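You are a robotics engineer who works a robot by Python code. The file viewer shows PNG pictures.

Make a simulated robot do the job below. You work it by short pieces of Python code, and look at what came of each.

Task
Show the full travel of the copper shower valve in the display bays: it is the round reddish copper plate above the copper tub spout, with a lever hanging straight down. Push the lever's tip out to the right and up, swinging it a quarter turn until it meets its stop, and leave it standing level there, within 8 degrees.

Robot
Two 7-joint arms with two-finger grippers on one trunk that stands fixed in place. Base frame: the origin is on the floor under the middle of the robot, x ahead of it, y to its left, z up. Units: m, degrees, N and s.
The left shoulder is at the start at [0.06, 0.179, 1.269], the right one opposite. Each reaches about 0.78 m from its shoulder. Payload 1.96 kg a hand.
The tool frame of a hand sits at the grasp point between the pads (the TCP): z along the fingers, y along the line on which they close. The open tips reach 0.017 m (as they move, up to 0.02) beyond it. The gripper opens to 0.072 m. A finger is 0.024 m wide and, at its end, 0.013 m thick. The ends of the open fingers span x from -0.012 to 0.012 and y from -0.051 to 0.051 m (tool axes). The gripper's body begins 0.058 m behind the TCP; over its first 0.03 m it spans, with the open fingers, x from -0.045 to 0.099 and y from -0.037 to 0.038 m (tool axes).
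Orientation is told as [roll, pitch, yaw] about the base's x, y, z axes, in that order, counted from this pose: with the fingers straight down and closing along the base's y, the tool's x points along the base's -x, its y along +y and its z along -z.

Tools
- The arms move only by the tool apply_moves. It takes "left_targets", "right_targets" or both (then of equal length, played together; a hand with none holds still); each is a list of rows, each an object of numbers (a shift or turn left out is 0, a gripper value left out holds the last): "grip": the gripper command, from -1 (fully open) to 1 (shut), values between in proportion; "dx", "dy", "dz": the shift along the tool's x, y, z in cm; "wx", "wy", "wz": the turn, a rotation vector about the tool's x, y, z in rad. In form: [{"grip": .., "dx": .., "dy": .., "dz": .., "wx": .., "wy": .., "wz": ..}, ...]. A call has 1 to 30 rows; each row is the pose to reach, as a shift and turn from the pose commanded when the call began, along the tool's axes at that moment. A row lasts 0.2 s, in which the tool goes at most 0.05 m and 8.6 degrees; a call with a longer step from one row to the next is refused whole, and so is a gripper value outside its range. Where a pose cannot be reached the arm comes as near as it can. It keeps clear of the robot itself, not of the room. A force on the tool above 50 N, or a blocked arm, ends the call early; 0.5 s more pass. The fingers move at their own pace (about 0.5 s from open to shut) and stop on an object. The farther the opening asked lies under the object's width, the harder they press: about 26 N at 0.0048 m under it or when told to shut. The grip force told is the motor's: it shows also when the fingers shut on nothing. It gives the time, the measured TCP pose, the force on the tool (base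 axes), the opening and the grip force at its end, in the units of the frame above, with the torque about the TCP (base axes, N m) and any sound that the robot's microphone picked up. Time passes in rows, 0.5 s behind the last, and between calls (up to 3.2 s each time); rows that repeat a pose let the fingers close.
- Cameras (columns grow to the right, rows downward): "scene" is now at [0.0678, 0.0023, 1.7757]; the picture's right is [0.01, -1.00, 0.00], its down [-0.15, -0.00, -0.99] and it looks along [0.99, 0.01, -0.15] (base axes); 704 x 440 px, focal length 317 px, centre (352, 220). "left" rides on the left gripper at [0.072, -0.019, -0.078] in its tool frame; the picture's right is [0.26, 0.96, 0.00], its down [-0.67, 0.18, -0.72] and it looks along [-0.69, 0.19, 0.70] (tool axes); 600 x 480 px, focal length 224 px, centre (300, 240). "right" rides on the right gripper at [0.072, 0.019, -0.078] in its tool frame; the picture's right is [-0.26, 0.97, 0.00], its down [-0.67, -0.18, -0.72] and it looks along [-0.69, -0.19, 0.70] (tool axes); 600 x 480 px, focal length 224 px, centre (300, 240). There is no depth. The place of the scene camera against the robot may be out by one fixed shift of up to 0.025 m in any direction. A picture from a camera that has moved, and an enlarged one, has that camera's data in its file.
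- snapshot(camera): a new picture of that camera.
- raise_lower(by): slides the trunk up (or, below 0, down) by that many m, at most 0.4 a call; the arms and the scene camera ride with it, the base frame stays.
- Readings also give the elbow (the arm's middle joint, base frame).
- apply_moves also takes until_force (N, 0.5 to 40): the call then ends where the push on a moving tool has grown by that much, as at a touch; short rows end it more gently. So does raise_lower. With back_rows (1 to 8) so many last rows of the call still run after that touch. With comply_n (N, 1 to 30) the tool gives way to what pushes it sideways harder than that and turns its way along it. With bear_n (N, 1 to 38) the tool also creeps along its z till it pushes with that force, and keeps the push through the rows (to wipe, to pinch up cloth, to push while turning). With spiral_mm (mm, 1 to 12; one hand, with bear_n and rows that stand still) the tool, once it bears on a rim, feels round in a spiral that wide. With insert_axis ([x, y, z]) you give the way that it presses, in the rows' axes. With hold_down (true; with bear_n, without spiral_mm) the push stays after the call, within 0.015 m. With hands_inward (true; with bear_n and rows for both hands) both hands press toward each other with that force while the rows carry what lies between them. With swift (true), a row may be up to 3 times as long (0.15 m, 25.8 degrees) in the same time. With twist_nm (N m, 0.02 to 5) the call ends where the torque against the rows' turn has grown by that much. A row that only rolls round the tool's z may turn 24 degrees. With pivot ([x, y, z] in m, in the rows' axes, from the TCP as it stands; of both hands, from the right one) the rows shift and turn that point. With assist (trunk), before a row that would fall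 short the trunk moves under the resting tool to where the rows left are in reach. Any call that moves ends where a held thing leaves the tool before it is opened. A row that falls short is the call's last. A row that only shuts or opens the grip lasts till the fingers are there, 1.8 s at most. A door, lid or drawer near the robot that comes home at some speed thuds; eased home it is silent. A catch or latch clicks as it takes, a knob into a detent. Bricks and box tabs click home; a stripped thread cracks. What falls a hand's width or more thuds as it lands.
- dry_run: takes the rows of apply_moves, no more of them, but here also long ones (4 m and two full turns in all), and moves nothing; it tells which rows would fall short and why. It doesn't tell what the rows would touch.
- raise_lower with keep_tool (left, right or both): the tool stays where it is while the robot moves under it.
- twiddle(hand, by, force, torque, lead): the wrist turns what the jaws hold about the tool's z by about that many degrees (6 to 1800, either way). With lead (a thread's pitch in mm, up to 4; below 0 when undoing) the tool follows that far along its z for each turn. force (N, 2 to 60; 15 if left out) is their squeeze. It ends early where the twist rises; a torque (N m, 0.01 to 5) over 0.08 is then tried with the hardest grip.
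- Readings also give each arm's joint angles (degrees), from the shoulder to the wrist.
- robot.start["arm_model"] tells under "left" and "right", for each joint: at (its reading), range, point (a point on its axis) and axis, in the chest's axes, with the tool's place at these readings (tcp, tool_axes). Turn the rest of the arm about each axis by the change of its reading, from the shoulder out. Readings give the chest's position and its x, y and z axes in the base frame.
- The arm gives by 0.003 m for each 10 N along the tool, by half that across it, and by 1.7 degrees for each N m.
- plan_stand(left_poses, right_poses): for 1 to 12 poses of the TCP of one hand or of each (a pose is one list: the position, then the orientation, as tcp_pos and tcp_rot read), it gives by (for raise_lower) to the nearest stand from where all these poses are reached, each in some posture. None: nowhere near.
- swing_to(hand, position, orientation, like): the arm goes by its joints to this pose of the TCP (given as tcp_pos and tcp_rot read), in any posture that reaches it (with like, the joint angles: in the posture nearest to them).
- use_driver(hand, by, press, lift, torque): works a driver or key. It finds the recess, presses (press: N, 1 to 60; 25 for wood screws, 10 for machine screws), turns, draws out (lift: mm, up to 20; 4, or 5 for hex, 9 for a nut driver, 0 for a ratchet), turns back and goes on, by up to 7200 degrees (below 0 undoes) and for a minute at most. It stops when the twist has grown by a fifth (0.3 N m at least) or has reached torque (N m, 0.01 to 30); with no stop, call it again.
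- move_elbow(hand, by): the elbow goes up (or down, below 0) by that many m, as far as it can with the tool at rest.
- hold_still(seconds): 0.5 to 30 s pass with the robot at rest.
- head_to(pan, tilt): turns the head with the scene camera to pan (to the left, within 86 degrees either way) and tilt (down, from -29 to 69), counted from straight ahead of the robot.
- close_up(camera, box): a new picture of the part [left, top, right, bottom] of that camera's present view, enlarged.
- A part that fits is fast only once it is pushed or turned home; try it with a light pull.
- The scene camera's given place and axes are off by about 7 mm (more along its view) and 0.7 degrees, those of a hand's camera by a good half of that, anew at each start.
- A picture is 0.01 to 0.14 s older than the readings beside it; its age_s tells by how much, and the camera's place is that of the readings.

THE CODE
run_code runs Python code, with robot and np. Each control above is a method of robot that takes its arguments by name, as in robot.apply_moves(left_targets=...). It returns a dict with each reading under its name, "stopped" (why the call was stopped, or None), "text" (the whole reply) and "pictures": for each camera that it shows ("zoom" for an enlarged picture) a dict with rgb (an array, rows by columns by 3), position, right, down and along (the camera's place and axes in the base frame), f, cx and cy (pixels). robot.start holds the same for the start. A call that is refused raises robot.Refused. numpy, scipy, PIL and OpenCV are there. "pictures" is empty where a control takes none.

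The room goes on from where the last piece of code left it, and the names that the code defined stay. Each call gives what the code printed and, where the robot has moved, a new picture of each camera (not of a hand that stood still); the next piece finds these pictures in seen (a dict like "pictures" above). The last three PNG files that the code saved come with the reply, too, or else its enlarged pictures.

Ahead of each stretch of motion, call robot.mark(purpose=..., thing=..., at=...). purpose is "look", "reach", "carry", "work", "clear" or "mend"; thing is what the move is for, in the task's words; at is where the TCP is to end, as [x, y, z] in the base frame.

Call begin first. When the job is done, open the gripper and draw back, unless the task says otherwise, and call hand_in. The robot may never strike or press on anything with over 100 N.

Request:
begin()

```text
The code runs in /workdir/runs/start0.
clock: 0.0
left_tcp_pos: [0.3865, 0.1792, 1.4023]
left_tcp_rot: [0.0, 0.1, 0.0]
left_contact_force: [0.3, 0.9, -0.2]
left_wrist_torque: [0.02, -0.03, 0.0]
left_opening: 0.072
left_finger_force: 0.1
left_joint angles: [78.4, 37.2, 114.3, 91.5, 145.5, -103.2, -147.7]
left_elbow: [0.1201, 0.3215, 1.4931]
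right_tcp_pos: [0.3853, -0.179, 1.185]
right_tcp_rot: [0.0, 0.0, 0.0]
right_contact_force: [0.3, 0.4, 0.0]
right_wrist_torque: [0.01, -0.01, 0.0]
right_opening: 0.0721
right_finger_force: 0.1
right_joint angles: [-1.7, 3.9, -1.8, 123.1, 0.2, 53.0, -0.2]
right_elbow: [0.1128, -0.1782, 1.5363]
trunk travel left (down, up): [-0.814, 0.176]
chest position: [0.0016, 0.0018, 1.268]
chest axes: [[1.0, 0.0, -0.0013], [0.0, 1.0, -0.0003], [0.0013, 0.0003, 1.0]]
head pan, tilt: [0.8, 8.5]
at 0 s; pictures: scene, right, left
```

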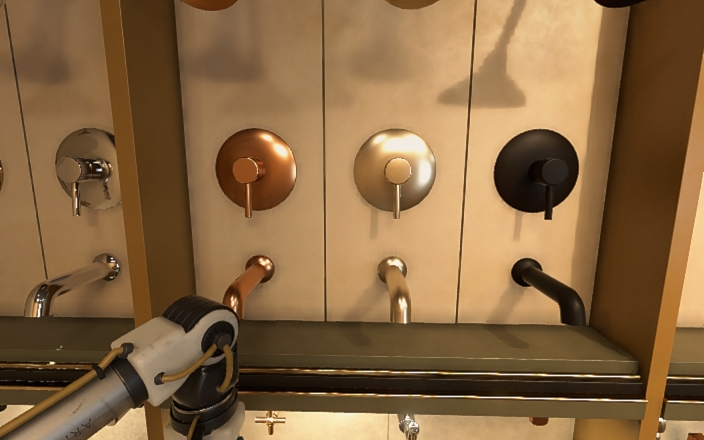

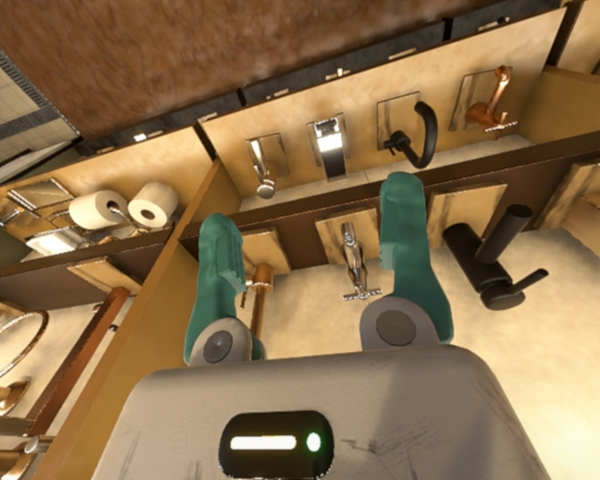

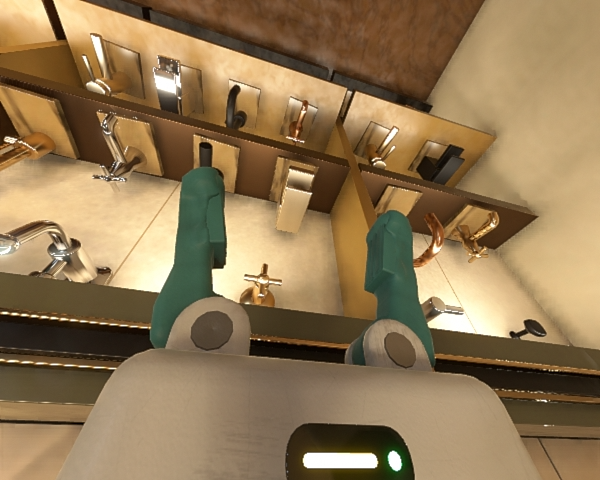

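```python
print(robot.start.keys())
for k,v in robot.start['pictures'].items():
    print(k,{a:b for a,b in v.items() if a!='rgb'})
print(robot.start['arm_model'])
r=robot.close_up(camera='scene',box=[196,115,316,235])
z0=r['pictures']['zoom']
print({a:b for a,b in z0.items() if a!='rgb'}, z0['rgb'].shape)
```

```text
dict_keys(['stopped', 'text', 'clock', 'left_tcp_pos', 'left_tcp_rot', 'left_contact_force', 'left_wrist_torque', 'left_opening', 'left_finger_force', 'left_joint angles', 'left_elbow', 'right_tcp_pos', 'right_tcp_rot', 'right_contact_force', 'right_wrist_torque', 'right_opening', 'right_finger_force', 'right_joint angles', 'right_elbow', 'trunk travel left (down, up)', 'chest position', 'chest axes', 'head pan, tilt', 'pictures', 'arm_model'])
scene {'position': array([0.0678, 0.0023, 1.7757]), 'right': array([ 1.360e-02, -9.999e-01,  3.000e-04]), 'down': array([-0.1495, -0.0023, -0.9888]), 'along': array([ 0.9887,  0.0134, -0.1495]), 'f': 316.8, 'cx': 352.0, 'cy': 220.0, 'age_s': 0.04}
right {'position': array([ 0.3142, -0.1576,  1.266 ]), 'right': array([ 2.627e-01,  9.649e-01, -1.000e-04]), 'down': array([ 0.674 , -0.1834,  0.7157]), 'along': array([ 0.6904, -0.1881, -0.6985]), 'f': 224.0, 'cx': 300.0, 'cy': 240.0, 'age_s': 0.029}
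left {'position': array([0.3156, 0.1597, 1.4811]), 'right': array([-2.629e-01,  9.648e-01, -9.000e-04]), 'down': array([0.6734, 0.1841, 0.7159]), 'along': array([ 0.6909,  0.1876, -0.6981]), 'f': 224.0, 'cx': 300.0, 'cy': 240.0, 'age_s': 0.021}
{'left': {'at': [78.37, 37.24, 114.29, 91.45, 145.48, -103.21, -147.73], 'range': [[-129.0, 129.0], [-18.0, 155.0], [-147.0, 147.0], [2.0, 147.0], [-164.0, 164.0], [-115.0, 55.0], [-172.0, 172.0]], 'point': [[0.0585, 0.1782, -0.0995], [0.0584, 0.1781, 0.0005], [0.0682, 0.2261, 0.065], [0.1196, 0.3206, 0.2241], [0.207, 0.2886, 0.2749], [0.3822, 0.178, 0.3237], [0.3823, 0.1781, 0.2537]], 'axis': [[-0.0013, -0.0003, 1.0], [-0.9795, 0.2016, -0.0012], [-0.121, -0.5925, -0.7965], [0.5498, 0.628, -0.5507], [-0.8231, 0.5194, -0.2295], [-0.5334, -0.8458, -0.0011], [-0.0014, -0.0003, 1.0]], 'slides': [False, False, False, False, False, False, False], 'tcp': [0.3825, 0.1781, 0.1357], 'tool_axes': [[-1.0, -0.0005, -0.0014], [-0.0005, 1.0, 0.0003], [0.0014, 0.0003, -1.0]]}, 'right': {'at': [-1.71, 3.9, -1.77, 123.13, 0.21, 52.96, -0.17], 'range': [[-129.0, 129.0], [-18.0, 155.0], [-147.0, 147.0], [2.0, 147.0], [-164.0, 164.0], [-115.0, 55.0], [-172.0, 172.0]], 'point': [[0.0585, -0.1789, -0.0996], [0.0584, -0.179, 0.0004], [0.0638, -0.1788, 0.0812], [0.1109, -0.1785, 0.2674], [0.2117, -0.1787, 0.2348], [0.3818, -0.179, 0.1068], [0.3819, -0.179, 0.0368]], 'axis': [[0.0013, 0.0003, -1.0], [-0.0299, 0.9996, 0.0003], [0.0668, 0.0017, 0.9978], [0.0008, 1.0, -0.0018], [0.7991, -0.0017, -0.6012], [0.003, 1.0, 0.0011], [0.0014, 0.0011, -1.0]], 'slides': [False, False, False, False, False, False, False], 'tcp': [0.3821, -0.1788, -0.0812], 'tool_axes': [[-1.0, 0.0, -0.0014], [0.0, 1.0, 0.0011], [0.0014, 0.0011, -1.0]]}}
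{'position': array([0.0678, 0.0023, 1.7757]), 'right': array([ 1.360e-02, -9.999e-01,  3.000e-04]), 'down': array([-0.1495, -0.0023, -0.9888]), 'along': array([ 0.9887,  0.0134, -0.1495]), 'f': 1161.7, 'cx': 704.0, 'cy': 385.0, 'age_s': 0.04} (440, 704, 3)
at 0 s; pictures: 002_zoom.png
```

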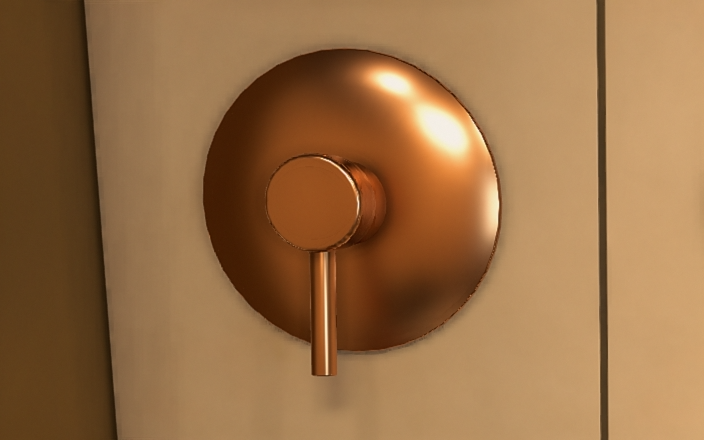

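```python
from PIL import Image
def ray(p,u,v):
    d=p['along']+p['right']*(u-p['cx'])/p['f']+p['down']*(v-p['cy'])/p['f']
    return np.array(p['position']),d/np.linalg.norm(d)
def tri(rs):
    A=np.zeros((3,3));b=np.zeros(3)
    for o,d in rs:
        M=np.eye(3)-np.outer(d,d);A+=M;b+=M@o
    x=np.linalg.solve(A,b)
    return x,[float(np.linalg.norm(np.cross(x-o,d))) for o,d in rs]
def proj(p,X):
    d=np.array(X)-p['position'];z=d@p['along']
    return np.array([p['cx']+p['f']*(d@p['right'])/z,p['cy']+p['f']*(d@p['down'])/z])
S=robot.start['pictures']
print(tri([ray(S['scene'],269,420),ray(S['left'],263,280)]))
print(tri([ray(S['scene'],408,420),ray(S['left'],5,243)]))
z1=robot.close_up(camera='scene',box=[180,280,436,440])['pictures']['zoom']
z2=robot.close_up(camera='left',box=[180,200,380,360])['pictures']['zoom']
z3=robot.close_up(camera='scene',box=[130,100,450,340])['pictures']['zoom']
```

```text
(array([0.67455569, 0.18729634, 1.24496821]), [0.0034420269418430184, 0.00344202694184306])
(array([ 0.57032367, -0.0934912 ,  1.32715041]), [0.011522022883272285, 0.011522022883272144])
at 0 s; pictures: 003_zoom.png, 004_zoom.png, 005_zoom.png
```

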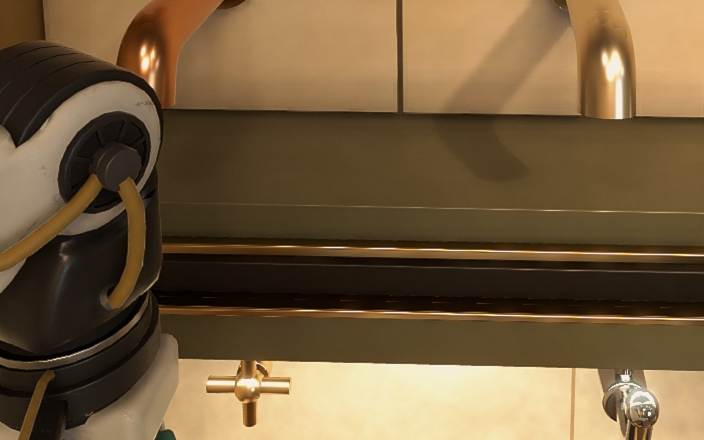

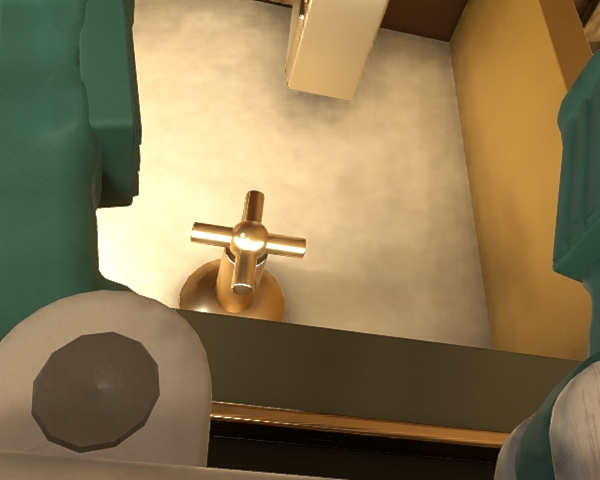

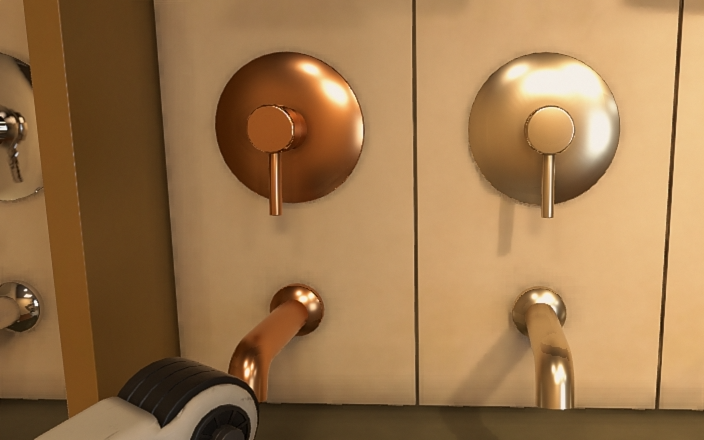

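```python
print('cross',tri([ray(z1,248,386),ray(z2,249,238)]))
def xz(r1,r2):
    (o1,d1),(o2,d2)=r1,r2
    t=np.linalg.solve(np.array([[d1[0],-d2[0]],[d1[2],-d2[2]]]),(o2-o1)[[0,2]])
    return o1+t[0]*d1,o2+t[1]*d2
print('shelf low edge',xz(ray(z1,248,360),ray(z2,250,317)))
print('shelf rail',xz(ray(z1,248,311),ray(z2,250,413)))
def atx(r,x):
    o,d=r;return o+d*(x-o[0])/d[0]
for x in (0.68,0.72,0.76):
    c=atx(ray(z0,352,200),x);print(x,c,atx(ray(z0,352,48),x)[2]-atx(ray(z0,352,352),x)[2], atx(ray(z3,415,405),x))
from scipy.spatial.transform import Rotation as Rot
R0=np.diag([-1.,1,-1])
def rpy2R(r): return Rot.from_euler('xyz',r,degrees=True).as_matrix()@R0
def R2rpy(R): return Rot.from_matrix(R@R0.T).as_euler('xyz',degrees=True)
print(rpy2R([0,-90,0]))
```

```text
cross (array([0.68274495, 0.18745367, 1.23754668]), [0.0029723657283643084, 0.0029723657283642615])
shelf low edge (array([0.60156584, 0.16343813, 1.33122056]), array([0.60156584, 0.18538746, 1.33122056]))
shelf rail (array([0.58738042, 0.15777048, 1.37903746]), array([0.58738042, 0.18878338, 1.37903746]))
0.68 [0.68       0.19459558 1.78048091] 0.156965619537331 [0.68       0.06739354 1.47319551]
0.72 [0.72       0.20715981 1.78079328] 0.1672214587753138 [0.72       0.07164663 1.45343043]
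0.76 [0.76       0.21972404 1.78110566] 0.17747729801329704 [0.76       0.07589972 1.43366536]
[[-2.22044605e-16  0.00000000e+00  1.00000000e+00]
 [ 0.00000000e+00  1.00000000e+00  0.00000000e+00]
 [-1.00000000e+00  0.00000000e+00 -2.22044605e-16]]
at 0 s; pictures: none, as the robot has not moved
```

```python
from scipy.optimize import least_squares
AM=robot.start['arm_model']
def fk(q,side='left',chest=None):
    m=AM[side]
    R=np.eye(3);t=np.zeros(3);pts=[]
    for i in range(7):
        a=np.array(m['axis'][i]);a=a/np.linalg.norm(a);p=np.array(m['point'][i])
        pts.append(R@p+t)
        Ri=Rot.from_rotvec(a*np.radians(q[i]-m['at'][i])).as_matrix()
        t=R@(p-Ri@p)+t;R=R@Ri
    c=np.array(chest if chest is not None else robot.start['chest position'])
    return R@np.array(m['tcp'])+t+c,R@np.array(m['tool_axes']).T,np.array(pts)+c
def ik(P,Rt,q0,side='left',chest=None,w=0.0003):
    rg=np.array(AM[side]['range'])
    def f(q):
        p,R,_=fk(q,side,chest)
        return np.r_[(p-P)*10,Rot.from_matrix(R@Rt.T).as_rotvec()*2,w*(q-q0)/10]
    s=least_squares(f,np.clip(q0,rg[:,0]+1.1,rg[:,1]-1.1),bounds=(rg[:,0]+1,rg[:,1]-1))
    return s.x,np.linalg.norm(s.fun[:6])
def Rfw(roll,up=0):
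    # fingers along +x, roll=0 camera down; positive roll = counter-clockwise as the robot sees it
    return Rot.from_rotvec([0,-np.radians(up),0]).as_matrix()@Rot.from_rotvec([-np.radians(roll),0,0]).as_matrix()@rpy2R([0,-90,0])
q0=np.array(AM['left']['at'])
Ps=np.array([0.69,0.235,1.70]);Pe=np.array([0.69,0.13,1.76])
for roll in (0,90,180,-90):
    print(roll,Rfw(roll)[:,0].round(2),robot.plan_stand(left_poses=[list(Ps)+list(R2rpy(Rfw(roll,1))),list(Pe)+list(R2rpy(Rfw(roll+90,1)))])['text'])
ch=np.array(robot.start['chest position'])+[0,0,0.16]
P0,Rs0,_=fk(q0,'left',ch)
for roll in (0,45,90,179,-179,-135,-90,-45):
    q=q0.copy();emax=0
    rv=Rot.from_matrix(Rfw(roll)@Rs0.T).as_rotvec()
    for s in np.linspace(0,1,25)[1:]:
        q,e=ik(P0+(Ps-[0.1,0,0]-P0)*s,Rot.from_rotvec(rv*s).as_matrix()@Rs0,q,'left',ch);emax=max(e,emax)
    q,e=ik(Ps,Rfw(roll),q,'left',ch);qs=q.copy()
    for s in np.linspace(0,1,10)[1:]:
        q,e2=ik(Ps+(Pe-Ps)*s,Rfw(roll+90*s),q,'left',ch)
    print(roll,round(emax,3),qs.round(),round(e,3),q.round(),round(e2,3),fk(q,'left',ch)[2][3].round(2))
```

```text
0 [-0.  0. -1.] by: None
90 [-0. -1. -0.] by: None
180 [-0. -0.  1.] by: None
-90 [-0.  1. -0.] by: None
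0 0.0 [  52.   51.   92.   68.   69.  -27. -125.] 0.0 [ 28.  55. 104.  52.  59. -45. -46.] 0.0 [0.27 0.25 1.59]
45 0.0 [ 52.  47.  86.  68.  72. -23. -77.] 0.0 [ 29.  51.  97.  52.  65. -42.   1.] 0.0 [0.26 0.25 1.6 ]
90 0.0 [ 28.  24.  30.  68. 152.  -1. -74.] 0.0 [-11.  26.  -8.  52. 163. -14.  20.] 0.0 [0.21 0.16 1.66]
179 0.0 [ 28.  24.  30.  68. 160.  -1.   8.] 0.0 [-11.  26.  -8.  52. 163. -14. 109.] 0.0 [0.21 0.16 1.66]
-179 1.167 [  28.   24.   30.   68.  -21.    1. -170.] 0.0 [-22.  27. -27.  52.  11.  13. -88.] 0.0 [0.21 0.14 1.65]
-135 0.747 [  27.   24.   29.   68.   21.    1. -167.] 0.0 [-32.  31. -48.  52.  43.  16. -64.] 0.0 [0.21 0.12 1.65]
-90 0.341 [  25.   24.   27.   68.   55.    1. -155.] 0.0 [-36.  34. -58.  52.  56.  18. -25.] 0.0 [0.21 0.11 1.64]
-45 0.0 [  52.   52.   94.   68.   67.  -28. -171.] 0.0 [ 28.  56. 106.  52.  57. -46. -92.] 0.0 [0.27 0.25 1.59]
at 0 s; pictures: scene
```

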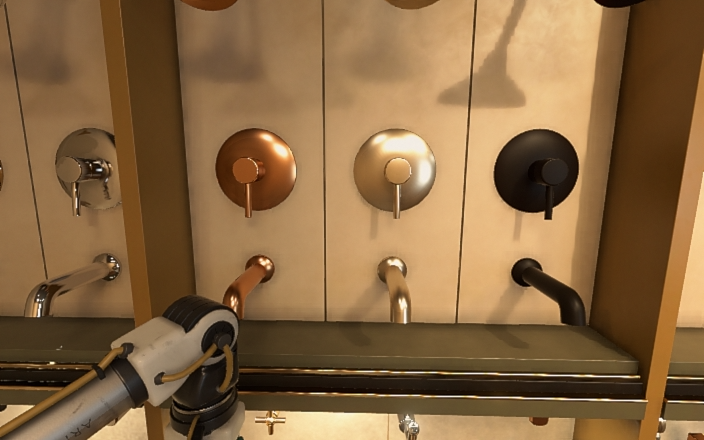

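```python
for up in (0,10,20,30):
  for P in (Ps,Pe):
    print(up,P,R2rpy(Rfw(0,up)).round(1),robot.plan_stand(left_poses=[[float(a) for a in list(P)+list(R2rpy(Rfw(0,up)))]])['text'])
def rows_from(P0,R0_,poses,grip=None):
    rows=[]
    for i,(P,R) in enumerate(poses):
        d=R0_.T@(np.array(P)-P0)*100;w=Rot.from_matrix(R0_.T@R).as_rotvec()
        row=dict(dx=float(d[0]),dy=float(d[1]),dz=float(d[2]),wx=float(w[0]),wy=float(w[1]),wz=float(w[2]))
        if grip is not None: row['grip']=float(grip[i] if hasattr(grip,'__len__') else grip)
        rows.append(row)
    return rows
Pc=np.array(robot.start['left_tcp_pos']);Rc=rpy2R(robot.start['left_tcp_rot'])
print(robot.dry_run(left_targets=rows_from(Pc,Rc,[(Ps-[0.15,0,0],Rfw(0)),(Ps,Rfw(0)),(Pe,Rfw(90))]))['text'])
```

```text
solution.py:74: UserWarning: Gimbal lock detected. Setting third angle to zero since it is not possible to uniquely determine all angles.
0 [0.69  0.235 1.7  ] [  0. -90.   0.] by: 0.1
0 [0.69 0.13 1.76] [  0. -90.   0.] by: None
10 [0.69  0.235 1.7  ] [180. -80. 180.] by: 0.1
10 [0.69 0.13 1.76] [180. -80. 180.] by: None
20 [0.69  0.235 1.7  ] [180. -70. 180.] by: 0.1
20 [0.69 0.13 1.76] [180. -70. 180.] by: None
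30 [0.69  0.235 1.7  ] [180. -60. 180.] by: 0.1
30 [0.69 0.13 1.76] [180. -60. 180.] by: 0.1
left hand would fall short: row 2, 3 (row 2: joint 7 at its end (1 is at the shoulder); short by 0.048 m and 0.0 degrees; the last pose is in reach with the trunk moved by 0.15 m; with assist the robot looks for a place from which the rows are in reach)
at 0 s; pictures: scene
```

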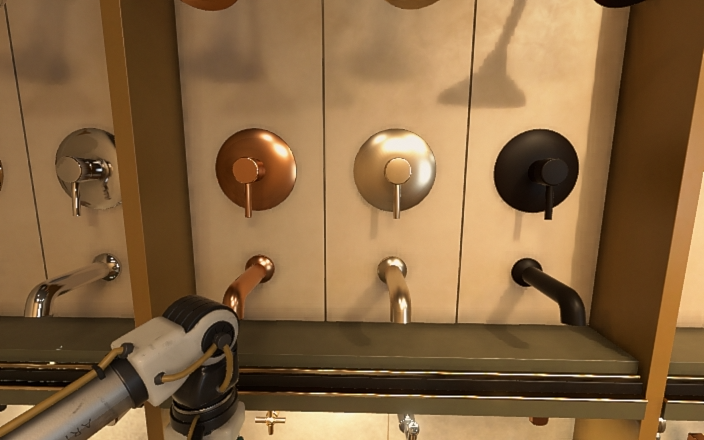

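```python
import warnings;warnings.filterwarnings('ignore')
a0=robot.close_up(camera='scene',box=[210,148,290,224])['pictures']['zoom']
b0=robot.close_up(camera='scene',box=[190,240,330,340])['pictures']['zoom']
robot.mark(purpose='reach',thing='lever of the copper shower valve',at=[0.3865,0.179,1.562])
r=robot.raise_lower(by=0.16)
print(r['text'])
s1=robot.snapshot(camera='scene')['pictures']['scene']
u,v=proj(s1,[0.69,0.21,1.75]);print(u,v)
a1=robot.close_up(camera='scene',box=[int(u-40),int(v-38),int(u+40),int(v+38)])['pictures']['zoom']
Image.fromarray(a0['rgb']).save('a0.png');Image.fromarray(a1['rgb']).save('a1.png')
```

```text
clock: 2.6
left_tcp_pos: [0.3863, 0.1795, 1.5618]
left_tcp_rot: [0.0, 0.1, 0.0]
left_contact_force: [0.5, 0.3, 0.0]
left_wrist_torque: [-0.02, -0.01, 0.0]
left_opening: 0.072
left_finger_force: 0.0
left_joint angles: [78.3, 37.3, 114.2, 91.6, 145.4, -103.1, -147.7]
left_elbow: [0.1211, 0.3214, 1.6506]
right_tcp_pos: [0.3849, -0.1776, 1.3456]
right_tcp_rot: [0.0, 0.0, 0.0]
right_contact_force: [0.3, -0.1, 0.5]
right_wrist_torque: [-0.01, -0.03, -0.01]
right_opening: 0.0721
right_finger_force: 0.1
right_joint angles: [-1.4, 4.0, -1.4, 123.2, 0.2, 52.9, -0.1]
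right_elbow: [0.1116, -0.1797, 1.696]
trunk travel left (down, up): [-0.974, 0.016]
chest position: [0.0012, 0.0009, 1.4298]
chest axes: [[1.0, 0.0, -0.0015], [0.0, 1.0, -0.0003], [0.0015, 0.0003, 1.0]]
head pan, tilt: [0.8, 8.5]
254.13961273342855 264.32766086671074
at 3 s; pictures: scene, right, left, a0.png, a1.png
```

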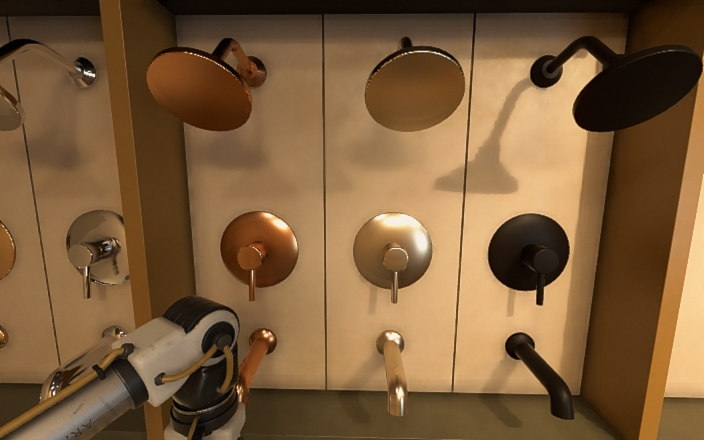

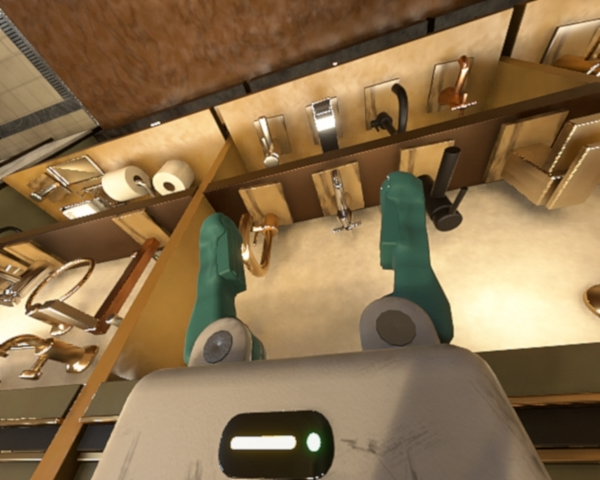

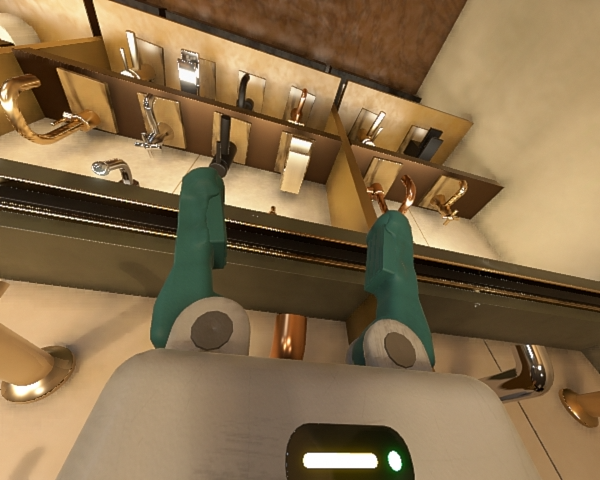

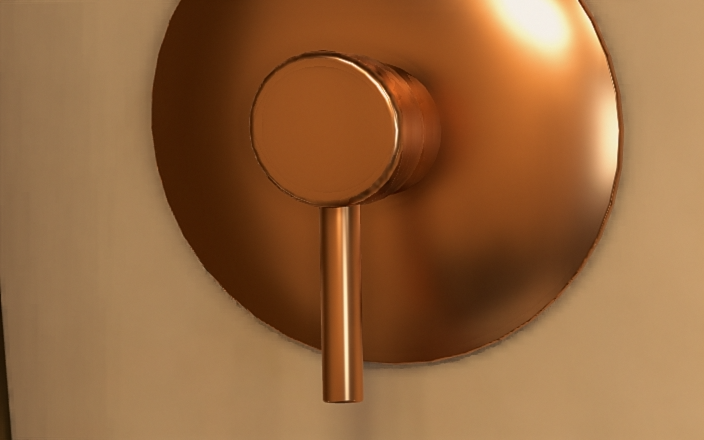

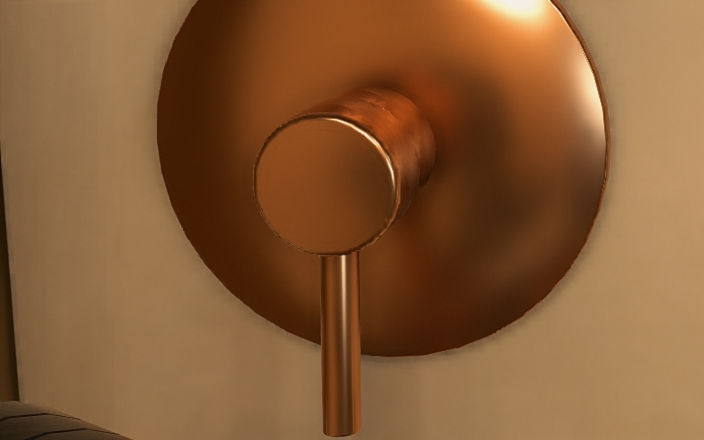

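```python
print(s1['position'],s1['along'])
hub,e=tri([ray(a0,325,130),ray(a1,326,185)]);print('hub face',hub,e)
tip,e=tri([ray(a0,343,401),ray(a1,342,431)]);print('tip',tip,e)
print('plate bottom',tri([ray(a0,392,364),ray(a1,396,357)]))
print('plate c',tri([ray(S['scene'],256,169.5),ray(s1,259.5,249.5)]))
print('flange',tri([ray(S['scene'],260,269),ray(s1,263,342)]))
print('gold spout tip',tri([ray(S['scene'],401.5,321),ray(s1,397,413)]))
print('black spout tip',tri([ray(S['scene'],574,323),ray(s1,563,416)]))
print('lever dia',40/a0['f']*(tip[0]-0.068),'hub dia',152/a0['f']*(hub[0]-0.068))
print('partition front', atx(ray(s1,137,250),0.59), atx(ray(s1,191,250),0.72))
```

```text
[0.0684 0.0023 1.9359] [ 0.9886  0.0134 -0.1497]
hub face [0.63539826 0.19974905 1.77851808] [5.7895771121773213e-05, 5.7895771121803165e-05]
tip [0.64013528 0.20003909 1.69376315] [0.00015674017587034782, 0.00015674017587044204]
plate bottom (array([0.69274319, 0.19908521, 1.69922199]), [0.001297748387809898, 0.0012977483878098331])
plate c (array([0.69142983, 0.19817442, 1.7806661 ]), [2.2123101871529287e-05, 2.212310187160353e-05])
flange (array([0.69113985, 0.19918343, 1.5795806 ]), [0.00019351036250492883, 0.00019351036250480285])
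gold spout tip (array([ 0.5343279 , -0.06688994,  1.54602469]), [0.001804422438119386, 0.0018044224381194465])
black spout tip (array([ 0.53194903, -0.33332834,  1.54575795]), [0.0005374116930334299, 0.0005374116930333063])
lever dia 0.012476373208261747 hub dia 0.047017682896055374
partition front [0.59       0.37614226 1.80429382] [0.72       0.35341094 1.77192156]
at 3 s; pictures: none, as the robot has not moved
```

```python
Pc=np.array(r['left_tcp_pos']);Rc=rpy2R(r['left_tcp_rot'])
C=np.array([0.644,0.2,1.779])
def arcpose(th,C,rad=0.070,off=0.0182,dx=0):
    t=np.radians(th);er=np.array([0,-np.sin(t),-np.cos(t)]);et=np.array([0,-np.cos(t),np.sin(t)])
    return C+er*rad-et*off+[dx,0,0],Rfw(90+th)
Ppre=np.array([0.555,0.23,1.709])
rv=Rot.from_matrix(Rfw(90)@Rc.T).as_rotvec();print(np.degrees(np.linalg.norm(rv)))
N=18
ss=np.cumsum([0.5,0.85]+[1]*(N-4)+[0.85,0.5]);ss/=ss[-1]
Pm=np.array([0.45,0.225,1.70])
path=[((1-s)**2*Pc+2*s*(1-s)*Pm+s*s*Ppre,Rot.from_rotvec(rv*s).as_matrix()@Rc) for s in ss]
# clearance to the spout
pts=np.array([[x,y,z] for x in(-0.05,0,0.05,0.10) for y in(-0.045,0,0.045) for z in(-0.058,-0.09,-0.12)]+[[x,y,0.02] for x in(-0.012,0.012) for y in(-0.05,0,0.05)])
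sp=np.array([[x,0.2,1.58] for x in np.linspace(0.535,0.69,20)])
def clr(P,R): return (np.linalg.norm((pts@R.T+P)[:,None]-sp[None],axis=2).min()-0.016).round(3)
full=path+[arcpose(t,C) for t in range(0,101,10)]
print([float(clr(*p)) for p in full])
q=np.array(r['left_joint angles'])
for P,R in full:
    q,e=ik(P,R,q,'left',r['chest position']);j=fk(q,'left',r['chest position'])[2]
    print(q.round(),round(e,3),j[3].round(2),j[5].round(2))
print(robot.dry_run(left_targets=rows_from(Pc,Rc,full))['text'])
```

```text
120.05775181158975
[0.094, 0.099, 0.099, 0.09, 0.084, 0.079, 0.077, 0.078, 0.08, 0.075, 0.067, 0.061, 0.057, 0.055, 0.057, 0.061, 0.064, 0.065, 0.063, 0.06, 0.056, 0.049, 0.055, 0.069, 0.089, 0.103, 0.112, 0.117, 0.125]
[  79.   38.  115.   90.  146. -102. -147.] 0.0 [0.12 0.32 1.65] [0.38 0.19 1.76]
[  81.   39.  116.   89.  146.  -99. -145.] 0.0 [0.11 0.33 1.65] [0.38 0.2  1.77]
[  83.   40.  118.   87.  146.  -96. -142.] 0.0 [0.11 0.33 1.65] [0.37 0.22 1.78]
[  85.   41.  120.   86.  147.  -93. -139.] 0.0 [0.1  0.34 1.65] [0.36 0.23 1.79]
[  87.   42.  121.   86.  147.  -89. -136.] 0.0 [0.1  0.34 1.64] [0.36 0.25 1.79]
[  89.   42.  123.   86.  147.  -84. -133.] 0.0 [0.09 0.35 1.64] [0.35 0.26 1.8 ]
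[  91.   43.  124.   86.  146.  -79. -129.] 0.0 [0.09 0.35 1.64] [0.34 0.27 1.8 ]
[  93.   44.  125.   87.  146.  -73. -126.] 0.0 [0.08 0.35 1.64] [0.34 0.27 1.8 ]
[  95.   45.  125.   89.  145.  -67. -122.] 0.0 [0.07 0.36 1.64] [0.34 0.28 1.79]
[  97.   45.  126.   91.  144.  -60. -117.] 0.0 [0.07 0.36 1.64] [0.33 0.28 1.79]
[  99.   45.  126.   93.  143.  -53. -113.] 0.0 [0.06 0.36 1.64] [0.33 0.28 1.78]
[ 101.   43.  125.   95.  142.  -45. -107.] 0.0 [0.06 0.35 1.64] [0.33 0.28 1.77]
[ 103.   41.  124.   97.  141.  -37. -101.] 0.0 [0.05 0.34 1.65] [0.33 0.27 1.76]
[107.  38. 123.  99. 141. -28. -94.] 0.0 [0.04 0.33 1.66] [0.34 0.27 1.75]
[111.  32. 123. 101. 141. -18. -87.] 0.0 [0.04 0.31 1.67] [0.34 0.26 1.74]
[118.  24. 123. 102. 144.  -8. -80.] 0.0 [0.04 0.27 1.68] [0.35 0.25 1.73]
[128.  16. 128. 103. 153.   0. -78.] 0.0 [0.05 0.24 1.7 ] [0.36 0.24 1.72]
[128.  14. 127. 102. 163.   4. -84.] 0.039 [0.05 0.23 1.7 ] [0.37 0.23 1.71]
[128. -17. 111.  86. 114.  16.  -8.] 0.137 [0.14 0.13 1.68] [0.44 0.21 1.71]
[128. -17. 112.  86. 115.  15.   1.] 0.105 [0.14 0.13 1.68] [0.45 0.2  1.71]
[128. -17. 114.  85. 115.  13.  10.] 0.077 [0.14 0.13 1.68] [0.45 0.19 1.71]
[128. -17. 116.  84. 114.  12.  21.] 0.056 [0.14 0.12 1.68] [0.45 0.18 1.71]
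[128. -17. 117.  83. 110.  10.  35.] 0.042 [0.14 0.12 1.68] [0.45 0.17 1.71]
[128. -17. 119.  81. 103.   8.  52.] 0.035 [0.14 0.12 1.68] [0.45 0.16 1.72]
[128. -17. 120.  79.  89.   6.  76.] 0.036 [0.14 0.12 1.68] [0.45 0.15 1.73]
[128. -17. 121.  77.  70.   6. 105.] 0.045 [0.14 0.12 1.68] [0.45 0.14 1.74]
[128. -17. 122.  75.  51.   6. 133.] 0.062 [0.14 0.12 1.68] [0.45 0.13 1.75]
[128. -17. 122.  73.  39.   8. 156.] 0.086 [0.14 0.12 1.68] [0.45 0.13 1.76]
[128. -17. 122.  71.  34.   9. 171.] 0.116 [0.14 0.12 1.68] [0.45 0.13 1.77]
left hand would fall short: row 29 (row 29: the arm is stretched; short by 0.012 m and 292.0 degrees; another posture of the arm reaches the last pose; with assist the robot looks for a place from which the rows are in reach)
at 3 s; pictures: scene
```

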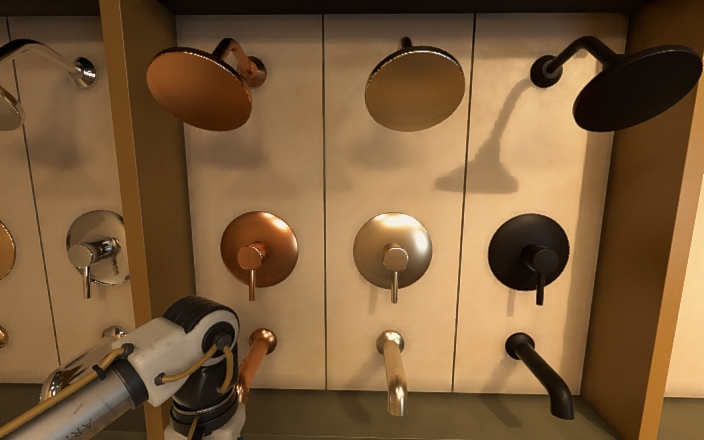

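```python
robot.mark(purpose='reach',thing='lever of the copper shower valve',at=[float(a) for a in Ppre])
r=robot.apply_moves(left_targets=rows_from(Pc,Rc,path,grip=1))
print(r['text'])
L1=robot.snapshot(camera='left')['pictures']['left']
u,v=proj(L1,[0.64,0.2,1.74]);print(u,v)
l1=robot.close_up(camera='left',box=[int(u-125),max(0,int(v-100)),int(u+125),max(0,int(v-100))+200])['pictures']['zoom']
```

```text
clock: 7.2
left_tcp_pos: [0.5539, 0.2302, 1.709]
left_tcp_rot: [-89.9, -0.2, 89.9]
left_contact_force: [0.6, 0.2, 0.7]
left_wrist_torque: [-0.02, 0.01, 0.0]
left_opening: 0.0
left_finger_force: 24.7
left_joint angles: [102.0, 31.5, 117.4, 102.9, 70.3, -18.0, -8.6]
left_elbow: [0.0617, 0.3111, 1.6679]
right_tcp_pos: [0.3849, -0.1769, 1.3449]
right_tcp_rot: [0.0, 0.0, 0.0]
right_contact_force: [0.3, 0.4, 0.3]
right_wrist_torque: [-0.03, 0.01, -0.02]
right_opening: 0.0721
right_finger_force: 0.0
right_joint angles: [-1.4, 3.9, -1.4, 123.2, 0.1, 53.0, -0.1]
right_elbow: [0.1142, -0.1799, 1.696]
left joints allow a turn about the tool's z of: [240.0, -230.0]
trunk travel left (down, up): [-0.974, 0.016]
chest position: [0.0018, 0.0008, 1.4277]
chest axes: [[1.0, 0.0, -0.0012], [0.0, 1.0, -0.0008], [0.0012, 0.0008, 1.0]]
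head pan, tilt: [0.8, 8.5]
267.034132229591 95.92419635416707
at 7 s; pictures: scene, left, 031_zoom.png
```

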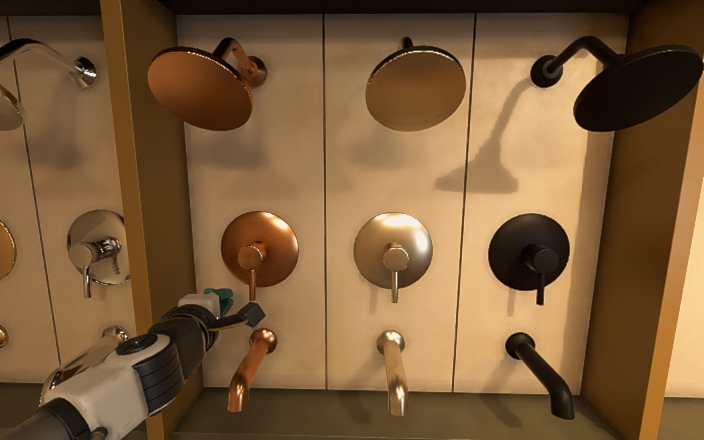

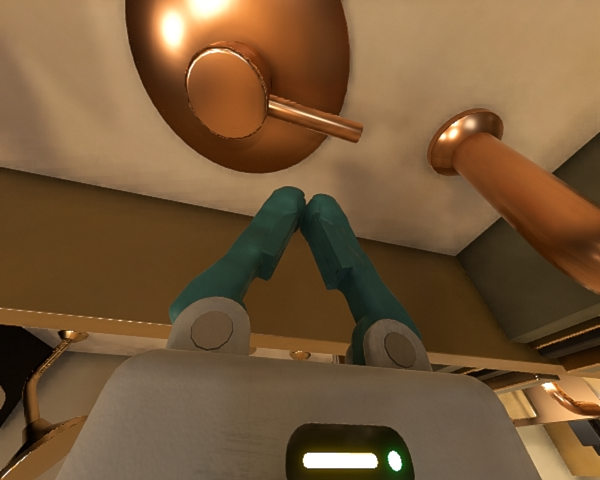

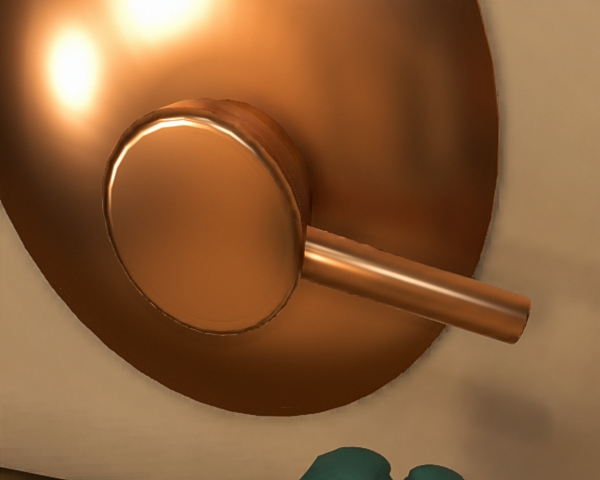

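```python
from PIL import ImageDraw
feat=[(np.array([0.6354,0.1997,1.7785]),l1,(203,228)),(np.array([0.644,0.2005,1.6935]),l1,(523,321)),(np.array([0.6911,0.1992,1.5796]),L1,(465.5,142))]
def f(d): return np.concatenate([(proj(p,X+d)-uv)/p['f'] for X,p,uv in feat])
s=least_squares(f,np.zeros(3));d=s.x;print(d,s.fun*224)
print('tri hub',tri([ray(a0,325,130),ray(a1,326,185),ray(l1,203,228)]))
print('tri tip',tri([ray(a0,343,401),ray(a1,342,431),ray(l1,523,321)]))
def sh(r_,d): return r_[0]+d,r_[1]
print('tri tip shifted',tri([sh(ray(a0,343,401),d),sh(ray(a1,342,431),d),ray(l1,523,321)]))
print('tri root shifted',tri([sh(ray(a0,341,205),d),ray(l1,305,252)]))
def overlay(p,d,name):
    im=Image.fromarray(p['rgb']).resize((p['rgb'].shape[1]*2,p['rgb'].shape[0]*2));D=ImageDraw.Draw(im)
    for c,rad in (([0.6354,0.1997,1.7785],0.0235),([0.692,0.199,1.7795],0.080),([0.6911,0.1992,1.5796],0.03)):
        P=[tuple(2*proj(p,np.array(c)+d+[0,rad*np.cos(t),rad*np.sin(t)])) for t in np.linspace(0,2*np.pi,60)]
        D.line(P,fill=(0,255,0))
    D.line([tuple(2*proj(p,np.array([0.644,0.2,z])+d)) for z in (1.755,1.6935)],fill=(0,255,255))
    Pt=np.array(r['left_tcp_pos']);Rt=rpy2R(r['left_tcp_rot'])
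    for o in ([0,0,0],[0,0,0.02],[0.012,0,0],[0.012,0,0.02]):
        u,v=2*proj(p,Pt+Rt@o);D.ellipse([u-3,v-3,u+3,v+3],outline=(255,0,0))
    im.save(name)
overlay(L1,d,'o.png')
lf=robot.close_up(camera='left',box=[230,170,390,298])['pictures']['zoom'];Image.fromarray(lf['rgb']).save('lf.png')
sf=robot.close_up(camera='scene',box=[180,235,320,330])['pictures']['zoom'];overlay(sf,np.zeros(3),'sf.png')
```

```text
[-0.01096224  0.00201765 -0.01721495] [ 0.0794964   0.22275056 -0.05567822 -2.236941   -0.05132527  2.67811085]
tri hub (array([0.66524324, 0.21123165, 1.77298484]), [0.00578847733084906, 0.002916979625271334, 0.0037323469912456495])
tri tip (array([0.6216836 , 0.19605176, 1.69249899]), [0.004469963104163253, 0.008407420814910702, 0.012659521278737611])
tri tip shifted (array([0.63019014, 0.20260641, 1.67637618]), [0.00034486001856602497, 0.00026542262606822777, 0.0004487860265228323])
tri root shifted (array([0.6474893 , 0.20627542, 1.73792738]), [0.0006006779674372421, 0.000600677967437071])
at 7 s; pictures: o.png, lf.png, sf.png
```

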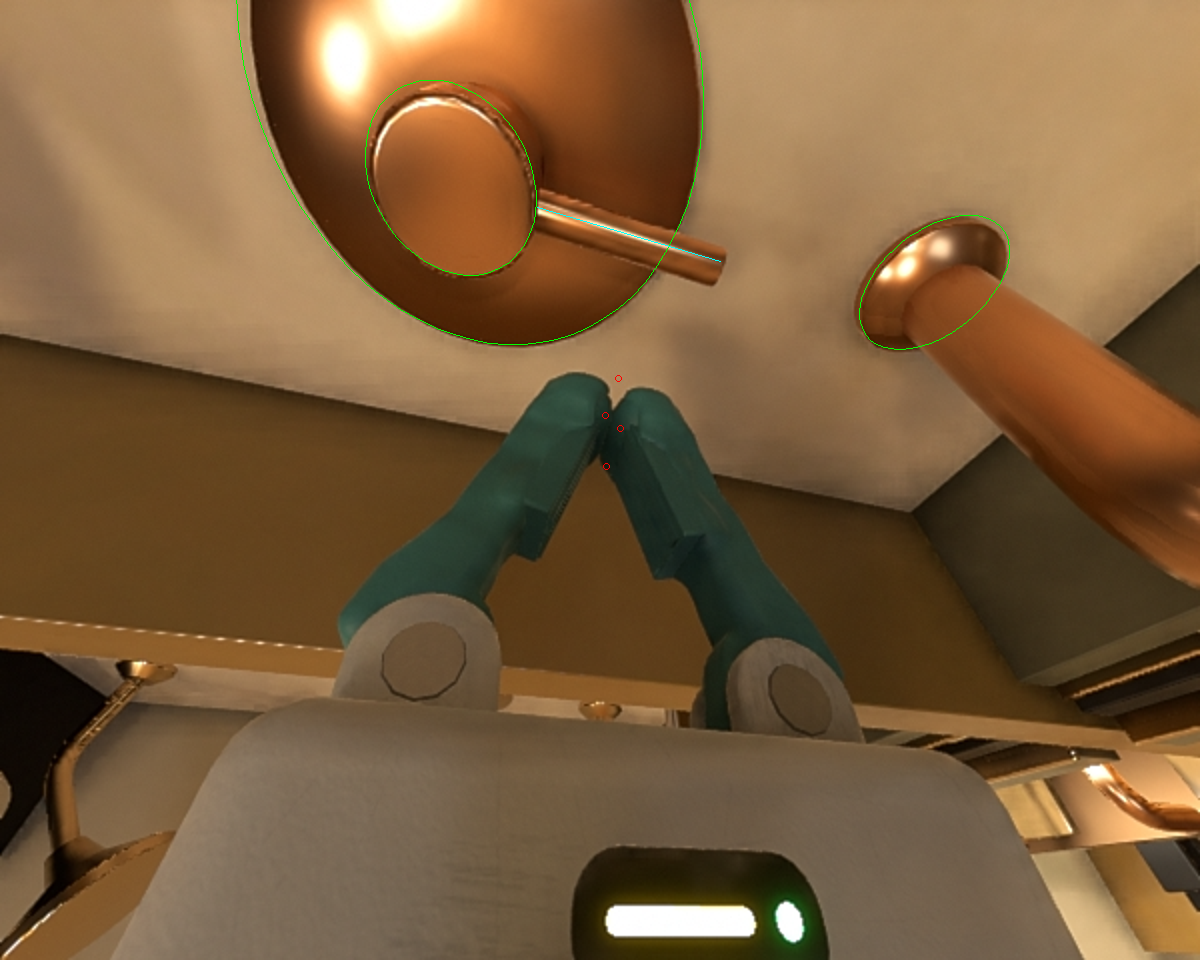

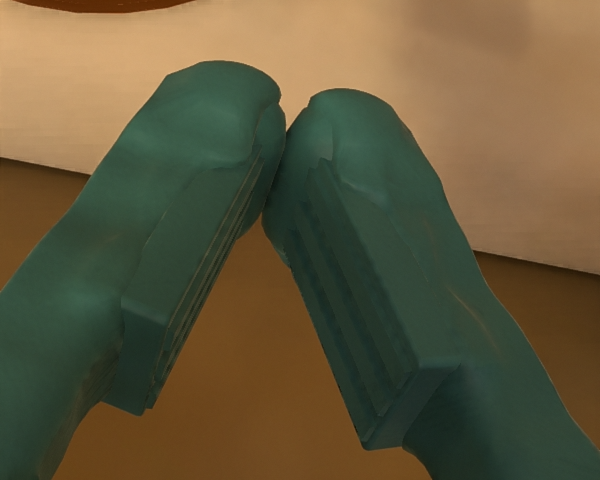

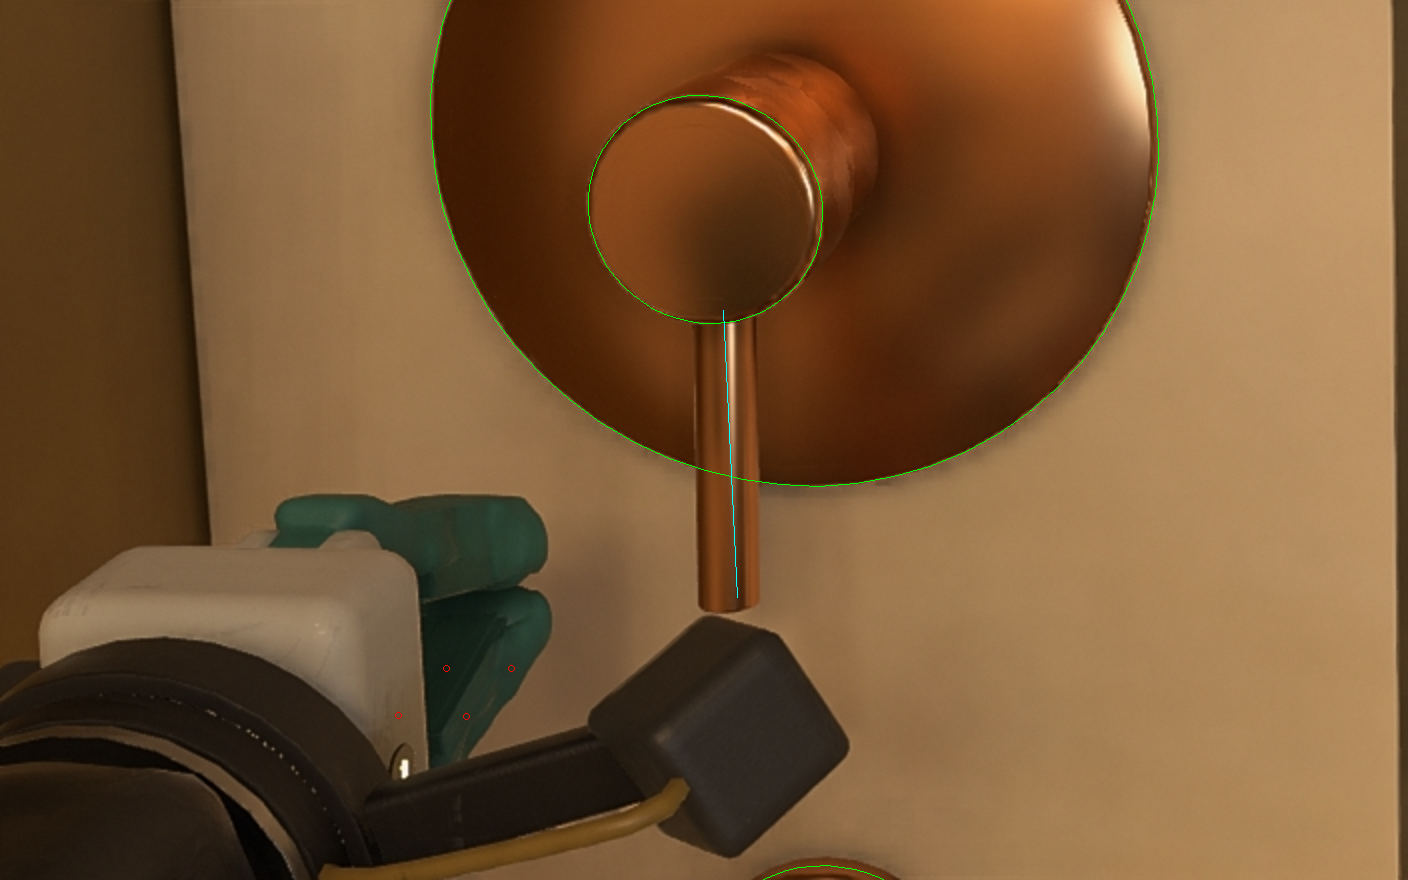

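```python
circ=[([0.6364,0.1997,1.7785],0.0235,l1,[(102,195),(112,255),(150,310),(225,336),(285,305),(305,240),(285,180),(240,130),(180,115),(125,138)]),
      ([0.692,0.199,1.7795],0.0795,l1,[(0,200),(280,416),(499,150),(484,0),(446,327),(474,278)]),
      ([0.692,0.199,1.7795],0.0795,L1,[(125.5,5)]),
      ([0.692,0.1992,1.5796],0.030,L1,[(427.5,155),(450,176),(503,128),(480,108.5)])]
def f(d):
    o=[]
    for c,rad,p,uv in circ:
        c=np.array(c)+d
        for u,v in uv:o.append(np.linalg.norm(atx(ray(p,u,v),c[0])-c)-rad)
    return np.array(o)
s=least_squares(f,d);d=s.x;print(d,(s.fun*1000).round(1))
T=tri([sh(ray(a0,343,401),d),sh(ray(a1,342,431),d),ray(l1,523,321)]);print('tip',T)
print('root',tri([sh(ray(a0,341,205),d),ray(l1,305,252)]))
print('hub',np.array([0.6354,0.1997,1.7785])+d)
def aty(r_,y):
    o,dd=r_;return o+dd*(y-o[1])/dd[1]
print(aty(ray(l1,523,321),0.1997+d[1]),aty(ray(l1,305,252),0.1997+d[1]))
print('finger tip',tri([sh(ray(sf,268,293),d),ray(lf,295,102)]))
```

```text
[-0.01010232  0.00434405 -0.01800335] [ 0.6  1.3  1.7 -0.2 -0.8  0.  -0.3 -0.1 -0.7 -0.1 -1.1 -0.4 -0.3  1.
  0.3  0.6 -1.8  0.7  0.1  0.8  1.5]
tip (array([0.62980874, 0.20382639, 1.67611686]), [0.0004228082992844054, 0.0006368381313899106, 0.0010264297902387893])
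root (array([0.63049916, 0.20200549, 1.73744455]), [1.62706939555124e-05, 1.627069395562279e-05])
hub [0.62529768 0.20404405 1.76049665]
[0.63381648 0.20404405 1.67533548] [0.63771069 0.20404405 1.73780234]
finger tip (array([0.5585389 , 0.21395695, 1.7102091 ]), [0.0013203788390134022, 0.001320378839013601])
at 7 s; pictures: none, as the robot has not moved
```

```python
C=np.array([0.631,0.2035,1.7605])
Pcmd,Rcmd=path[-1]
Pin,Rin=arcpose(0,C,rad=0.069,off=0.026)
ss=[0.12,0.35,0.6,0.8,0.93,1]
seg=[(Pcmd+(Pin-Pcmd)*np.array([s,1-(1-s)**2,1-(1-s)**2]),Rin) for s in ss]
print(robot.dry_run(left_targets=rows_from(Pcmd,Rcmd,seg+[arcpose(t,C,0.069) for t in range(0,101,5)]))['text'])
robot.mark(purpose='reach',thing='lever of the copper shower valve',at=[float(a) for a in Pin])
r=robot.apply_moves(left_targets=rows_from(Pcmd,Rcmd,seg))
Pcmd,Rcmd=seg[-1]
print(r['text'])
L2=robot.snapshot(camera='left')['pictures']['left'];overlay(L2,d,'o.png')
sf=robot.close_up(camera='scene',box=[180,225,320,320])['pictures']['zoom'];Image.fromarray(sf['rgb']).save('sf.png')
```

```text
every row is in reach
clock: 9.4
left_tcp_pos: [0.6295, 0.228, 1.6923]
left_tcp_rot: [-89.9, -0.2, 89.9]
left_contact_force: [0.5, -0.1, -0.8]
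left_wrist_torque: [-0.01, 0.0, 0.01]
left_opening: 0.0
left_finger_force: 24.9
left_joint angles: [72.9, 31.5, 90.5, 88.8, 63.0, -16.9, -4.9]
left_elbow: [0.1333, 0.3005, 1.6576]
right_tcp_pos: [0.3851, -0.1777, 1.3459]
right_tcp_rot: [0.0, 0.0, 0.0]
right_contact_force: [0.0, -0.8, 0.4]
right_wrist_torque: [-0.02, -0.01, -0.01]
right_opening: 0.0721
right_finger_force: 0.1
right_joint angles: [-1.4, 3.8, -1.4, 123.2, 0.1, 53.0, -0.1]
right_elbow: [0.1129, -0.1789, 1.6967]
left joints allow a turn about the tool's z of: [310.0, -230.0]
trunk travel left (down, up): [-0.974, 0.016]
chest position: [0.0024, 0.0002, 1.4275]
chest axes: [[1.0, 0.0, -0.0016], [0.0, 1.0, -0.0003], [0.0016, 0.0003, 1.0]]
head pan, tilt: [0.8, 8.5]
at 9 s; pictures: scene, left, o.png, sf.png
```

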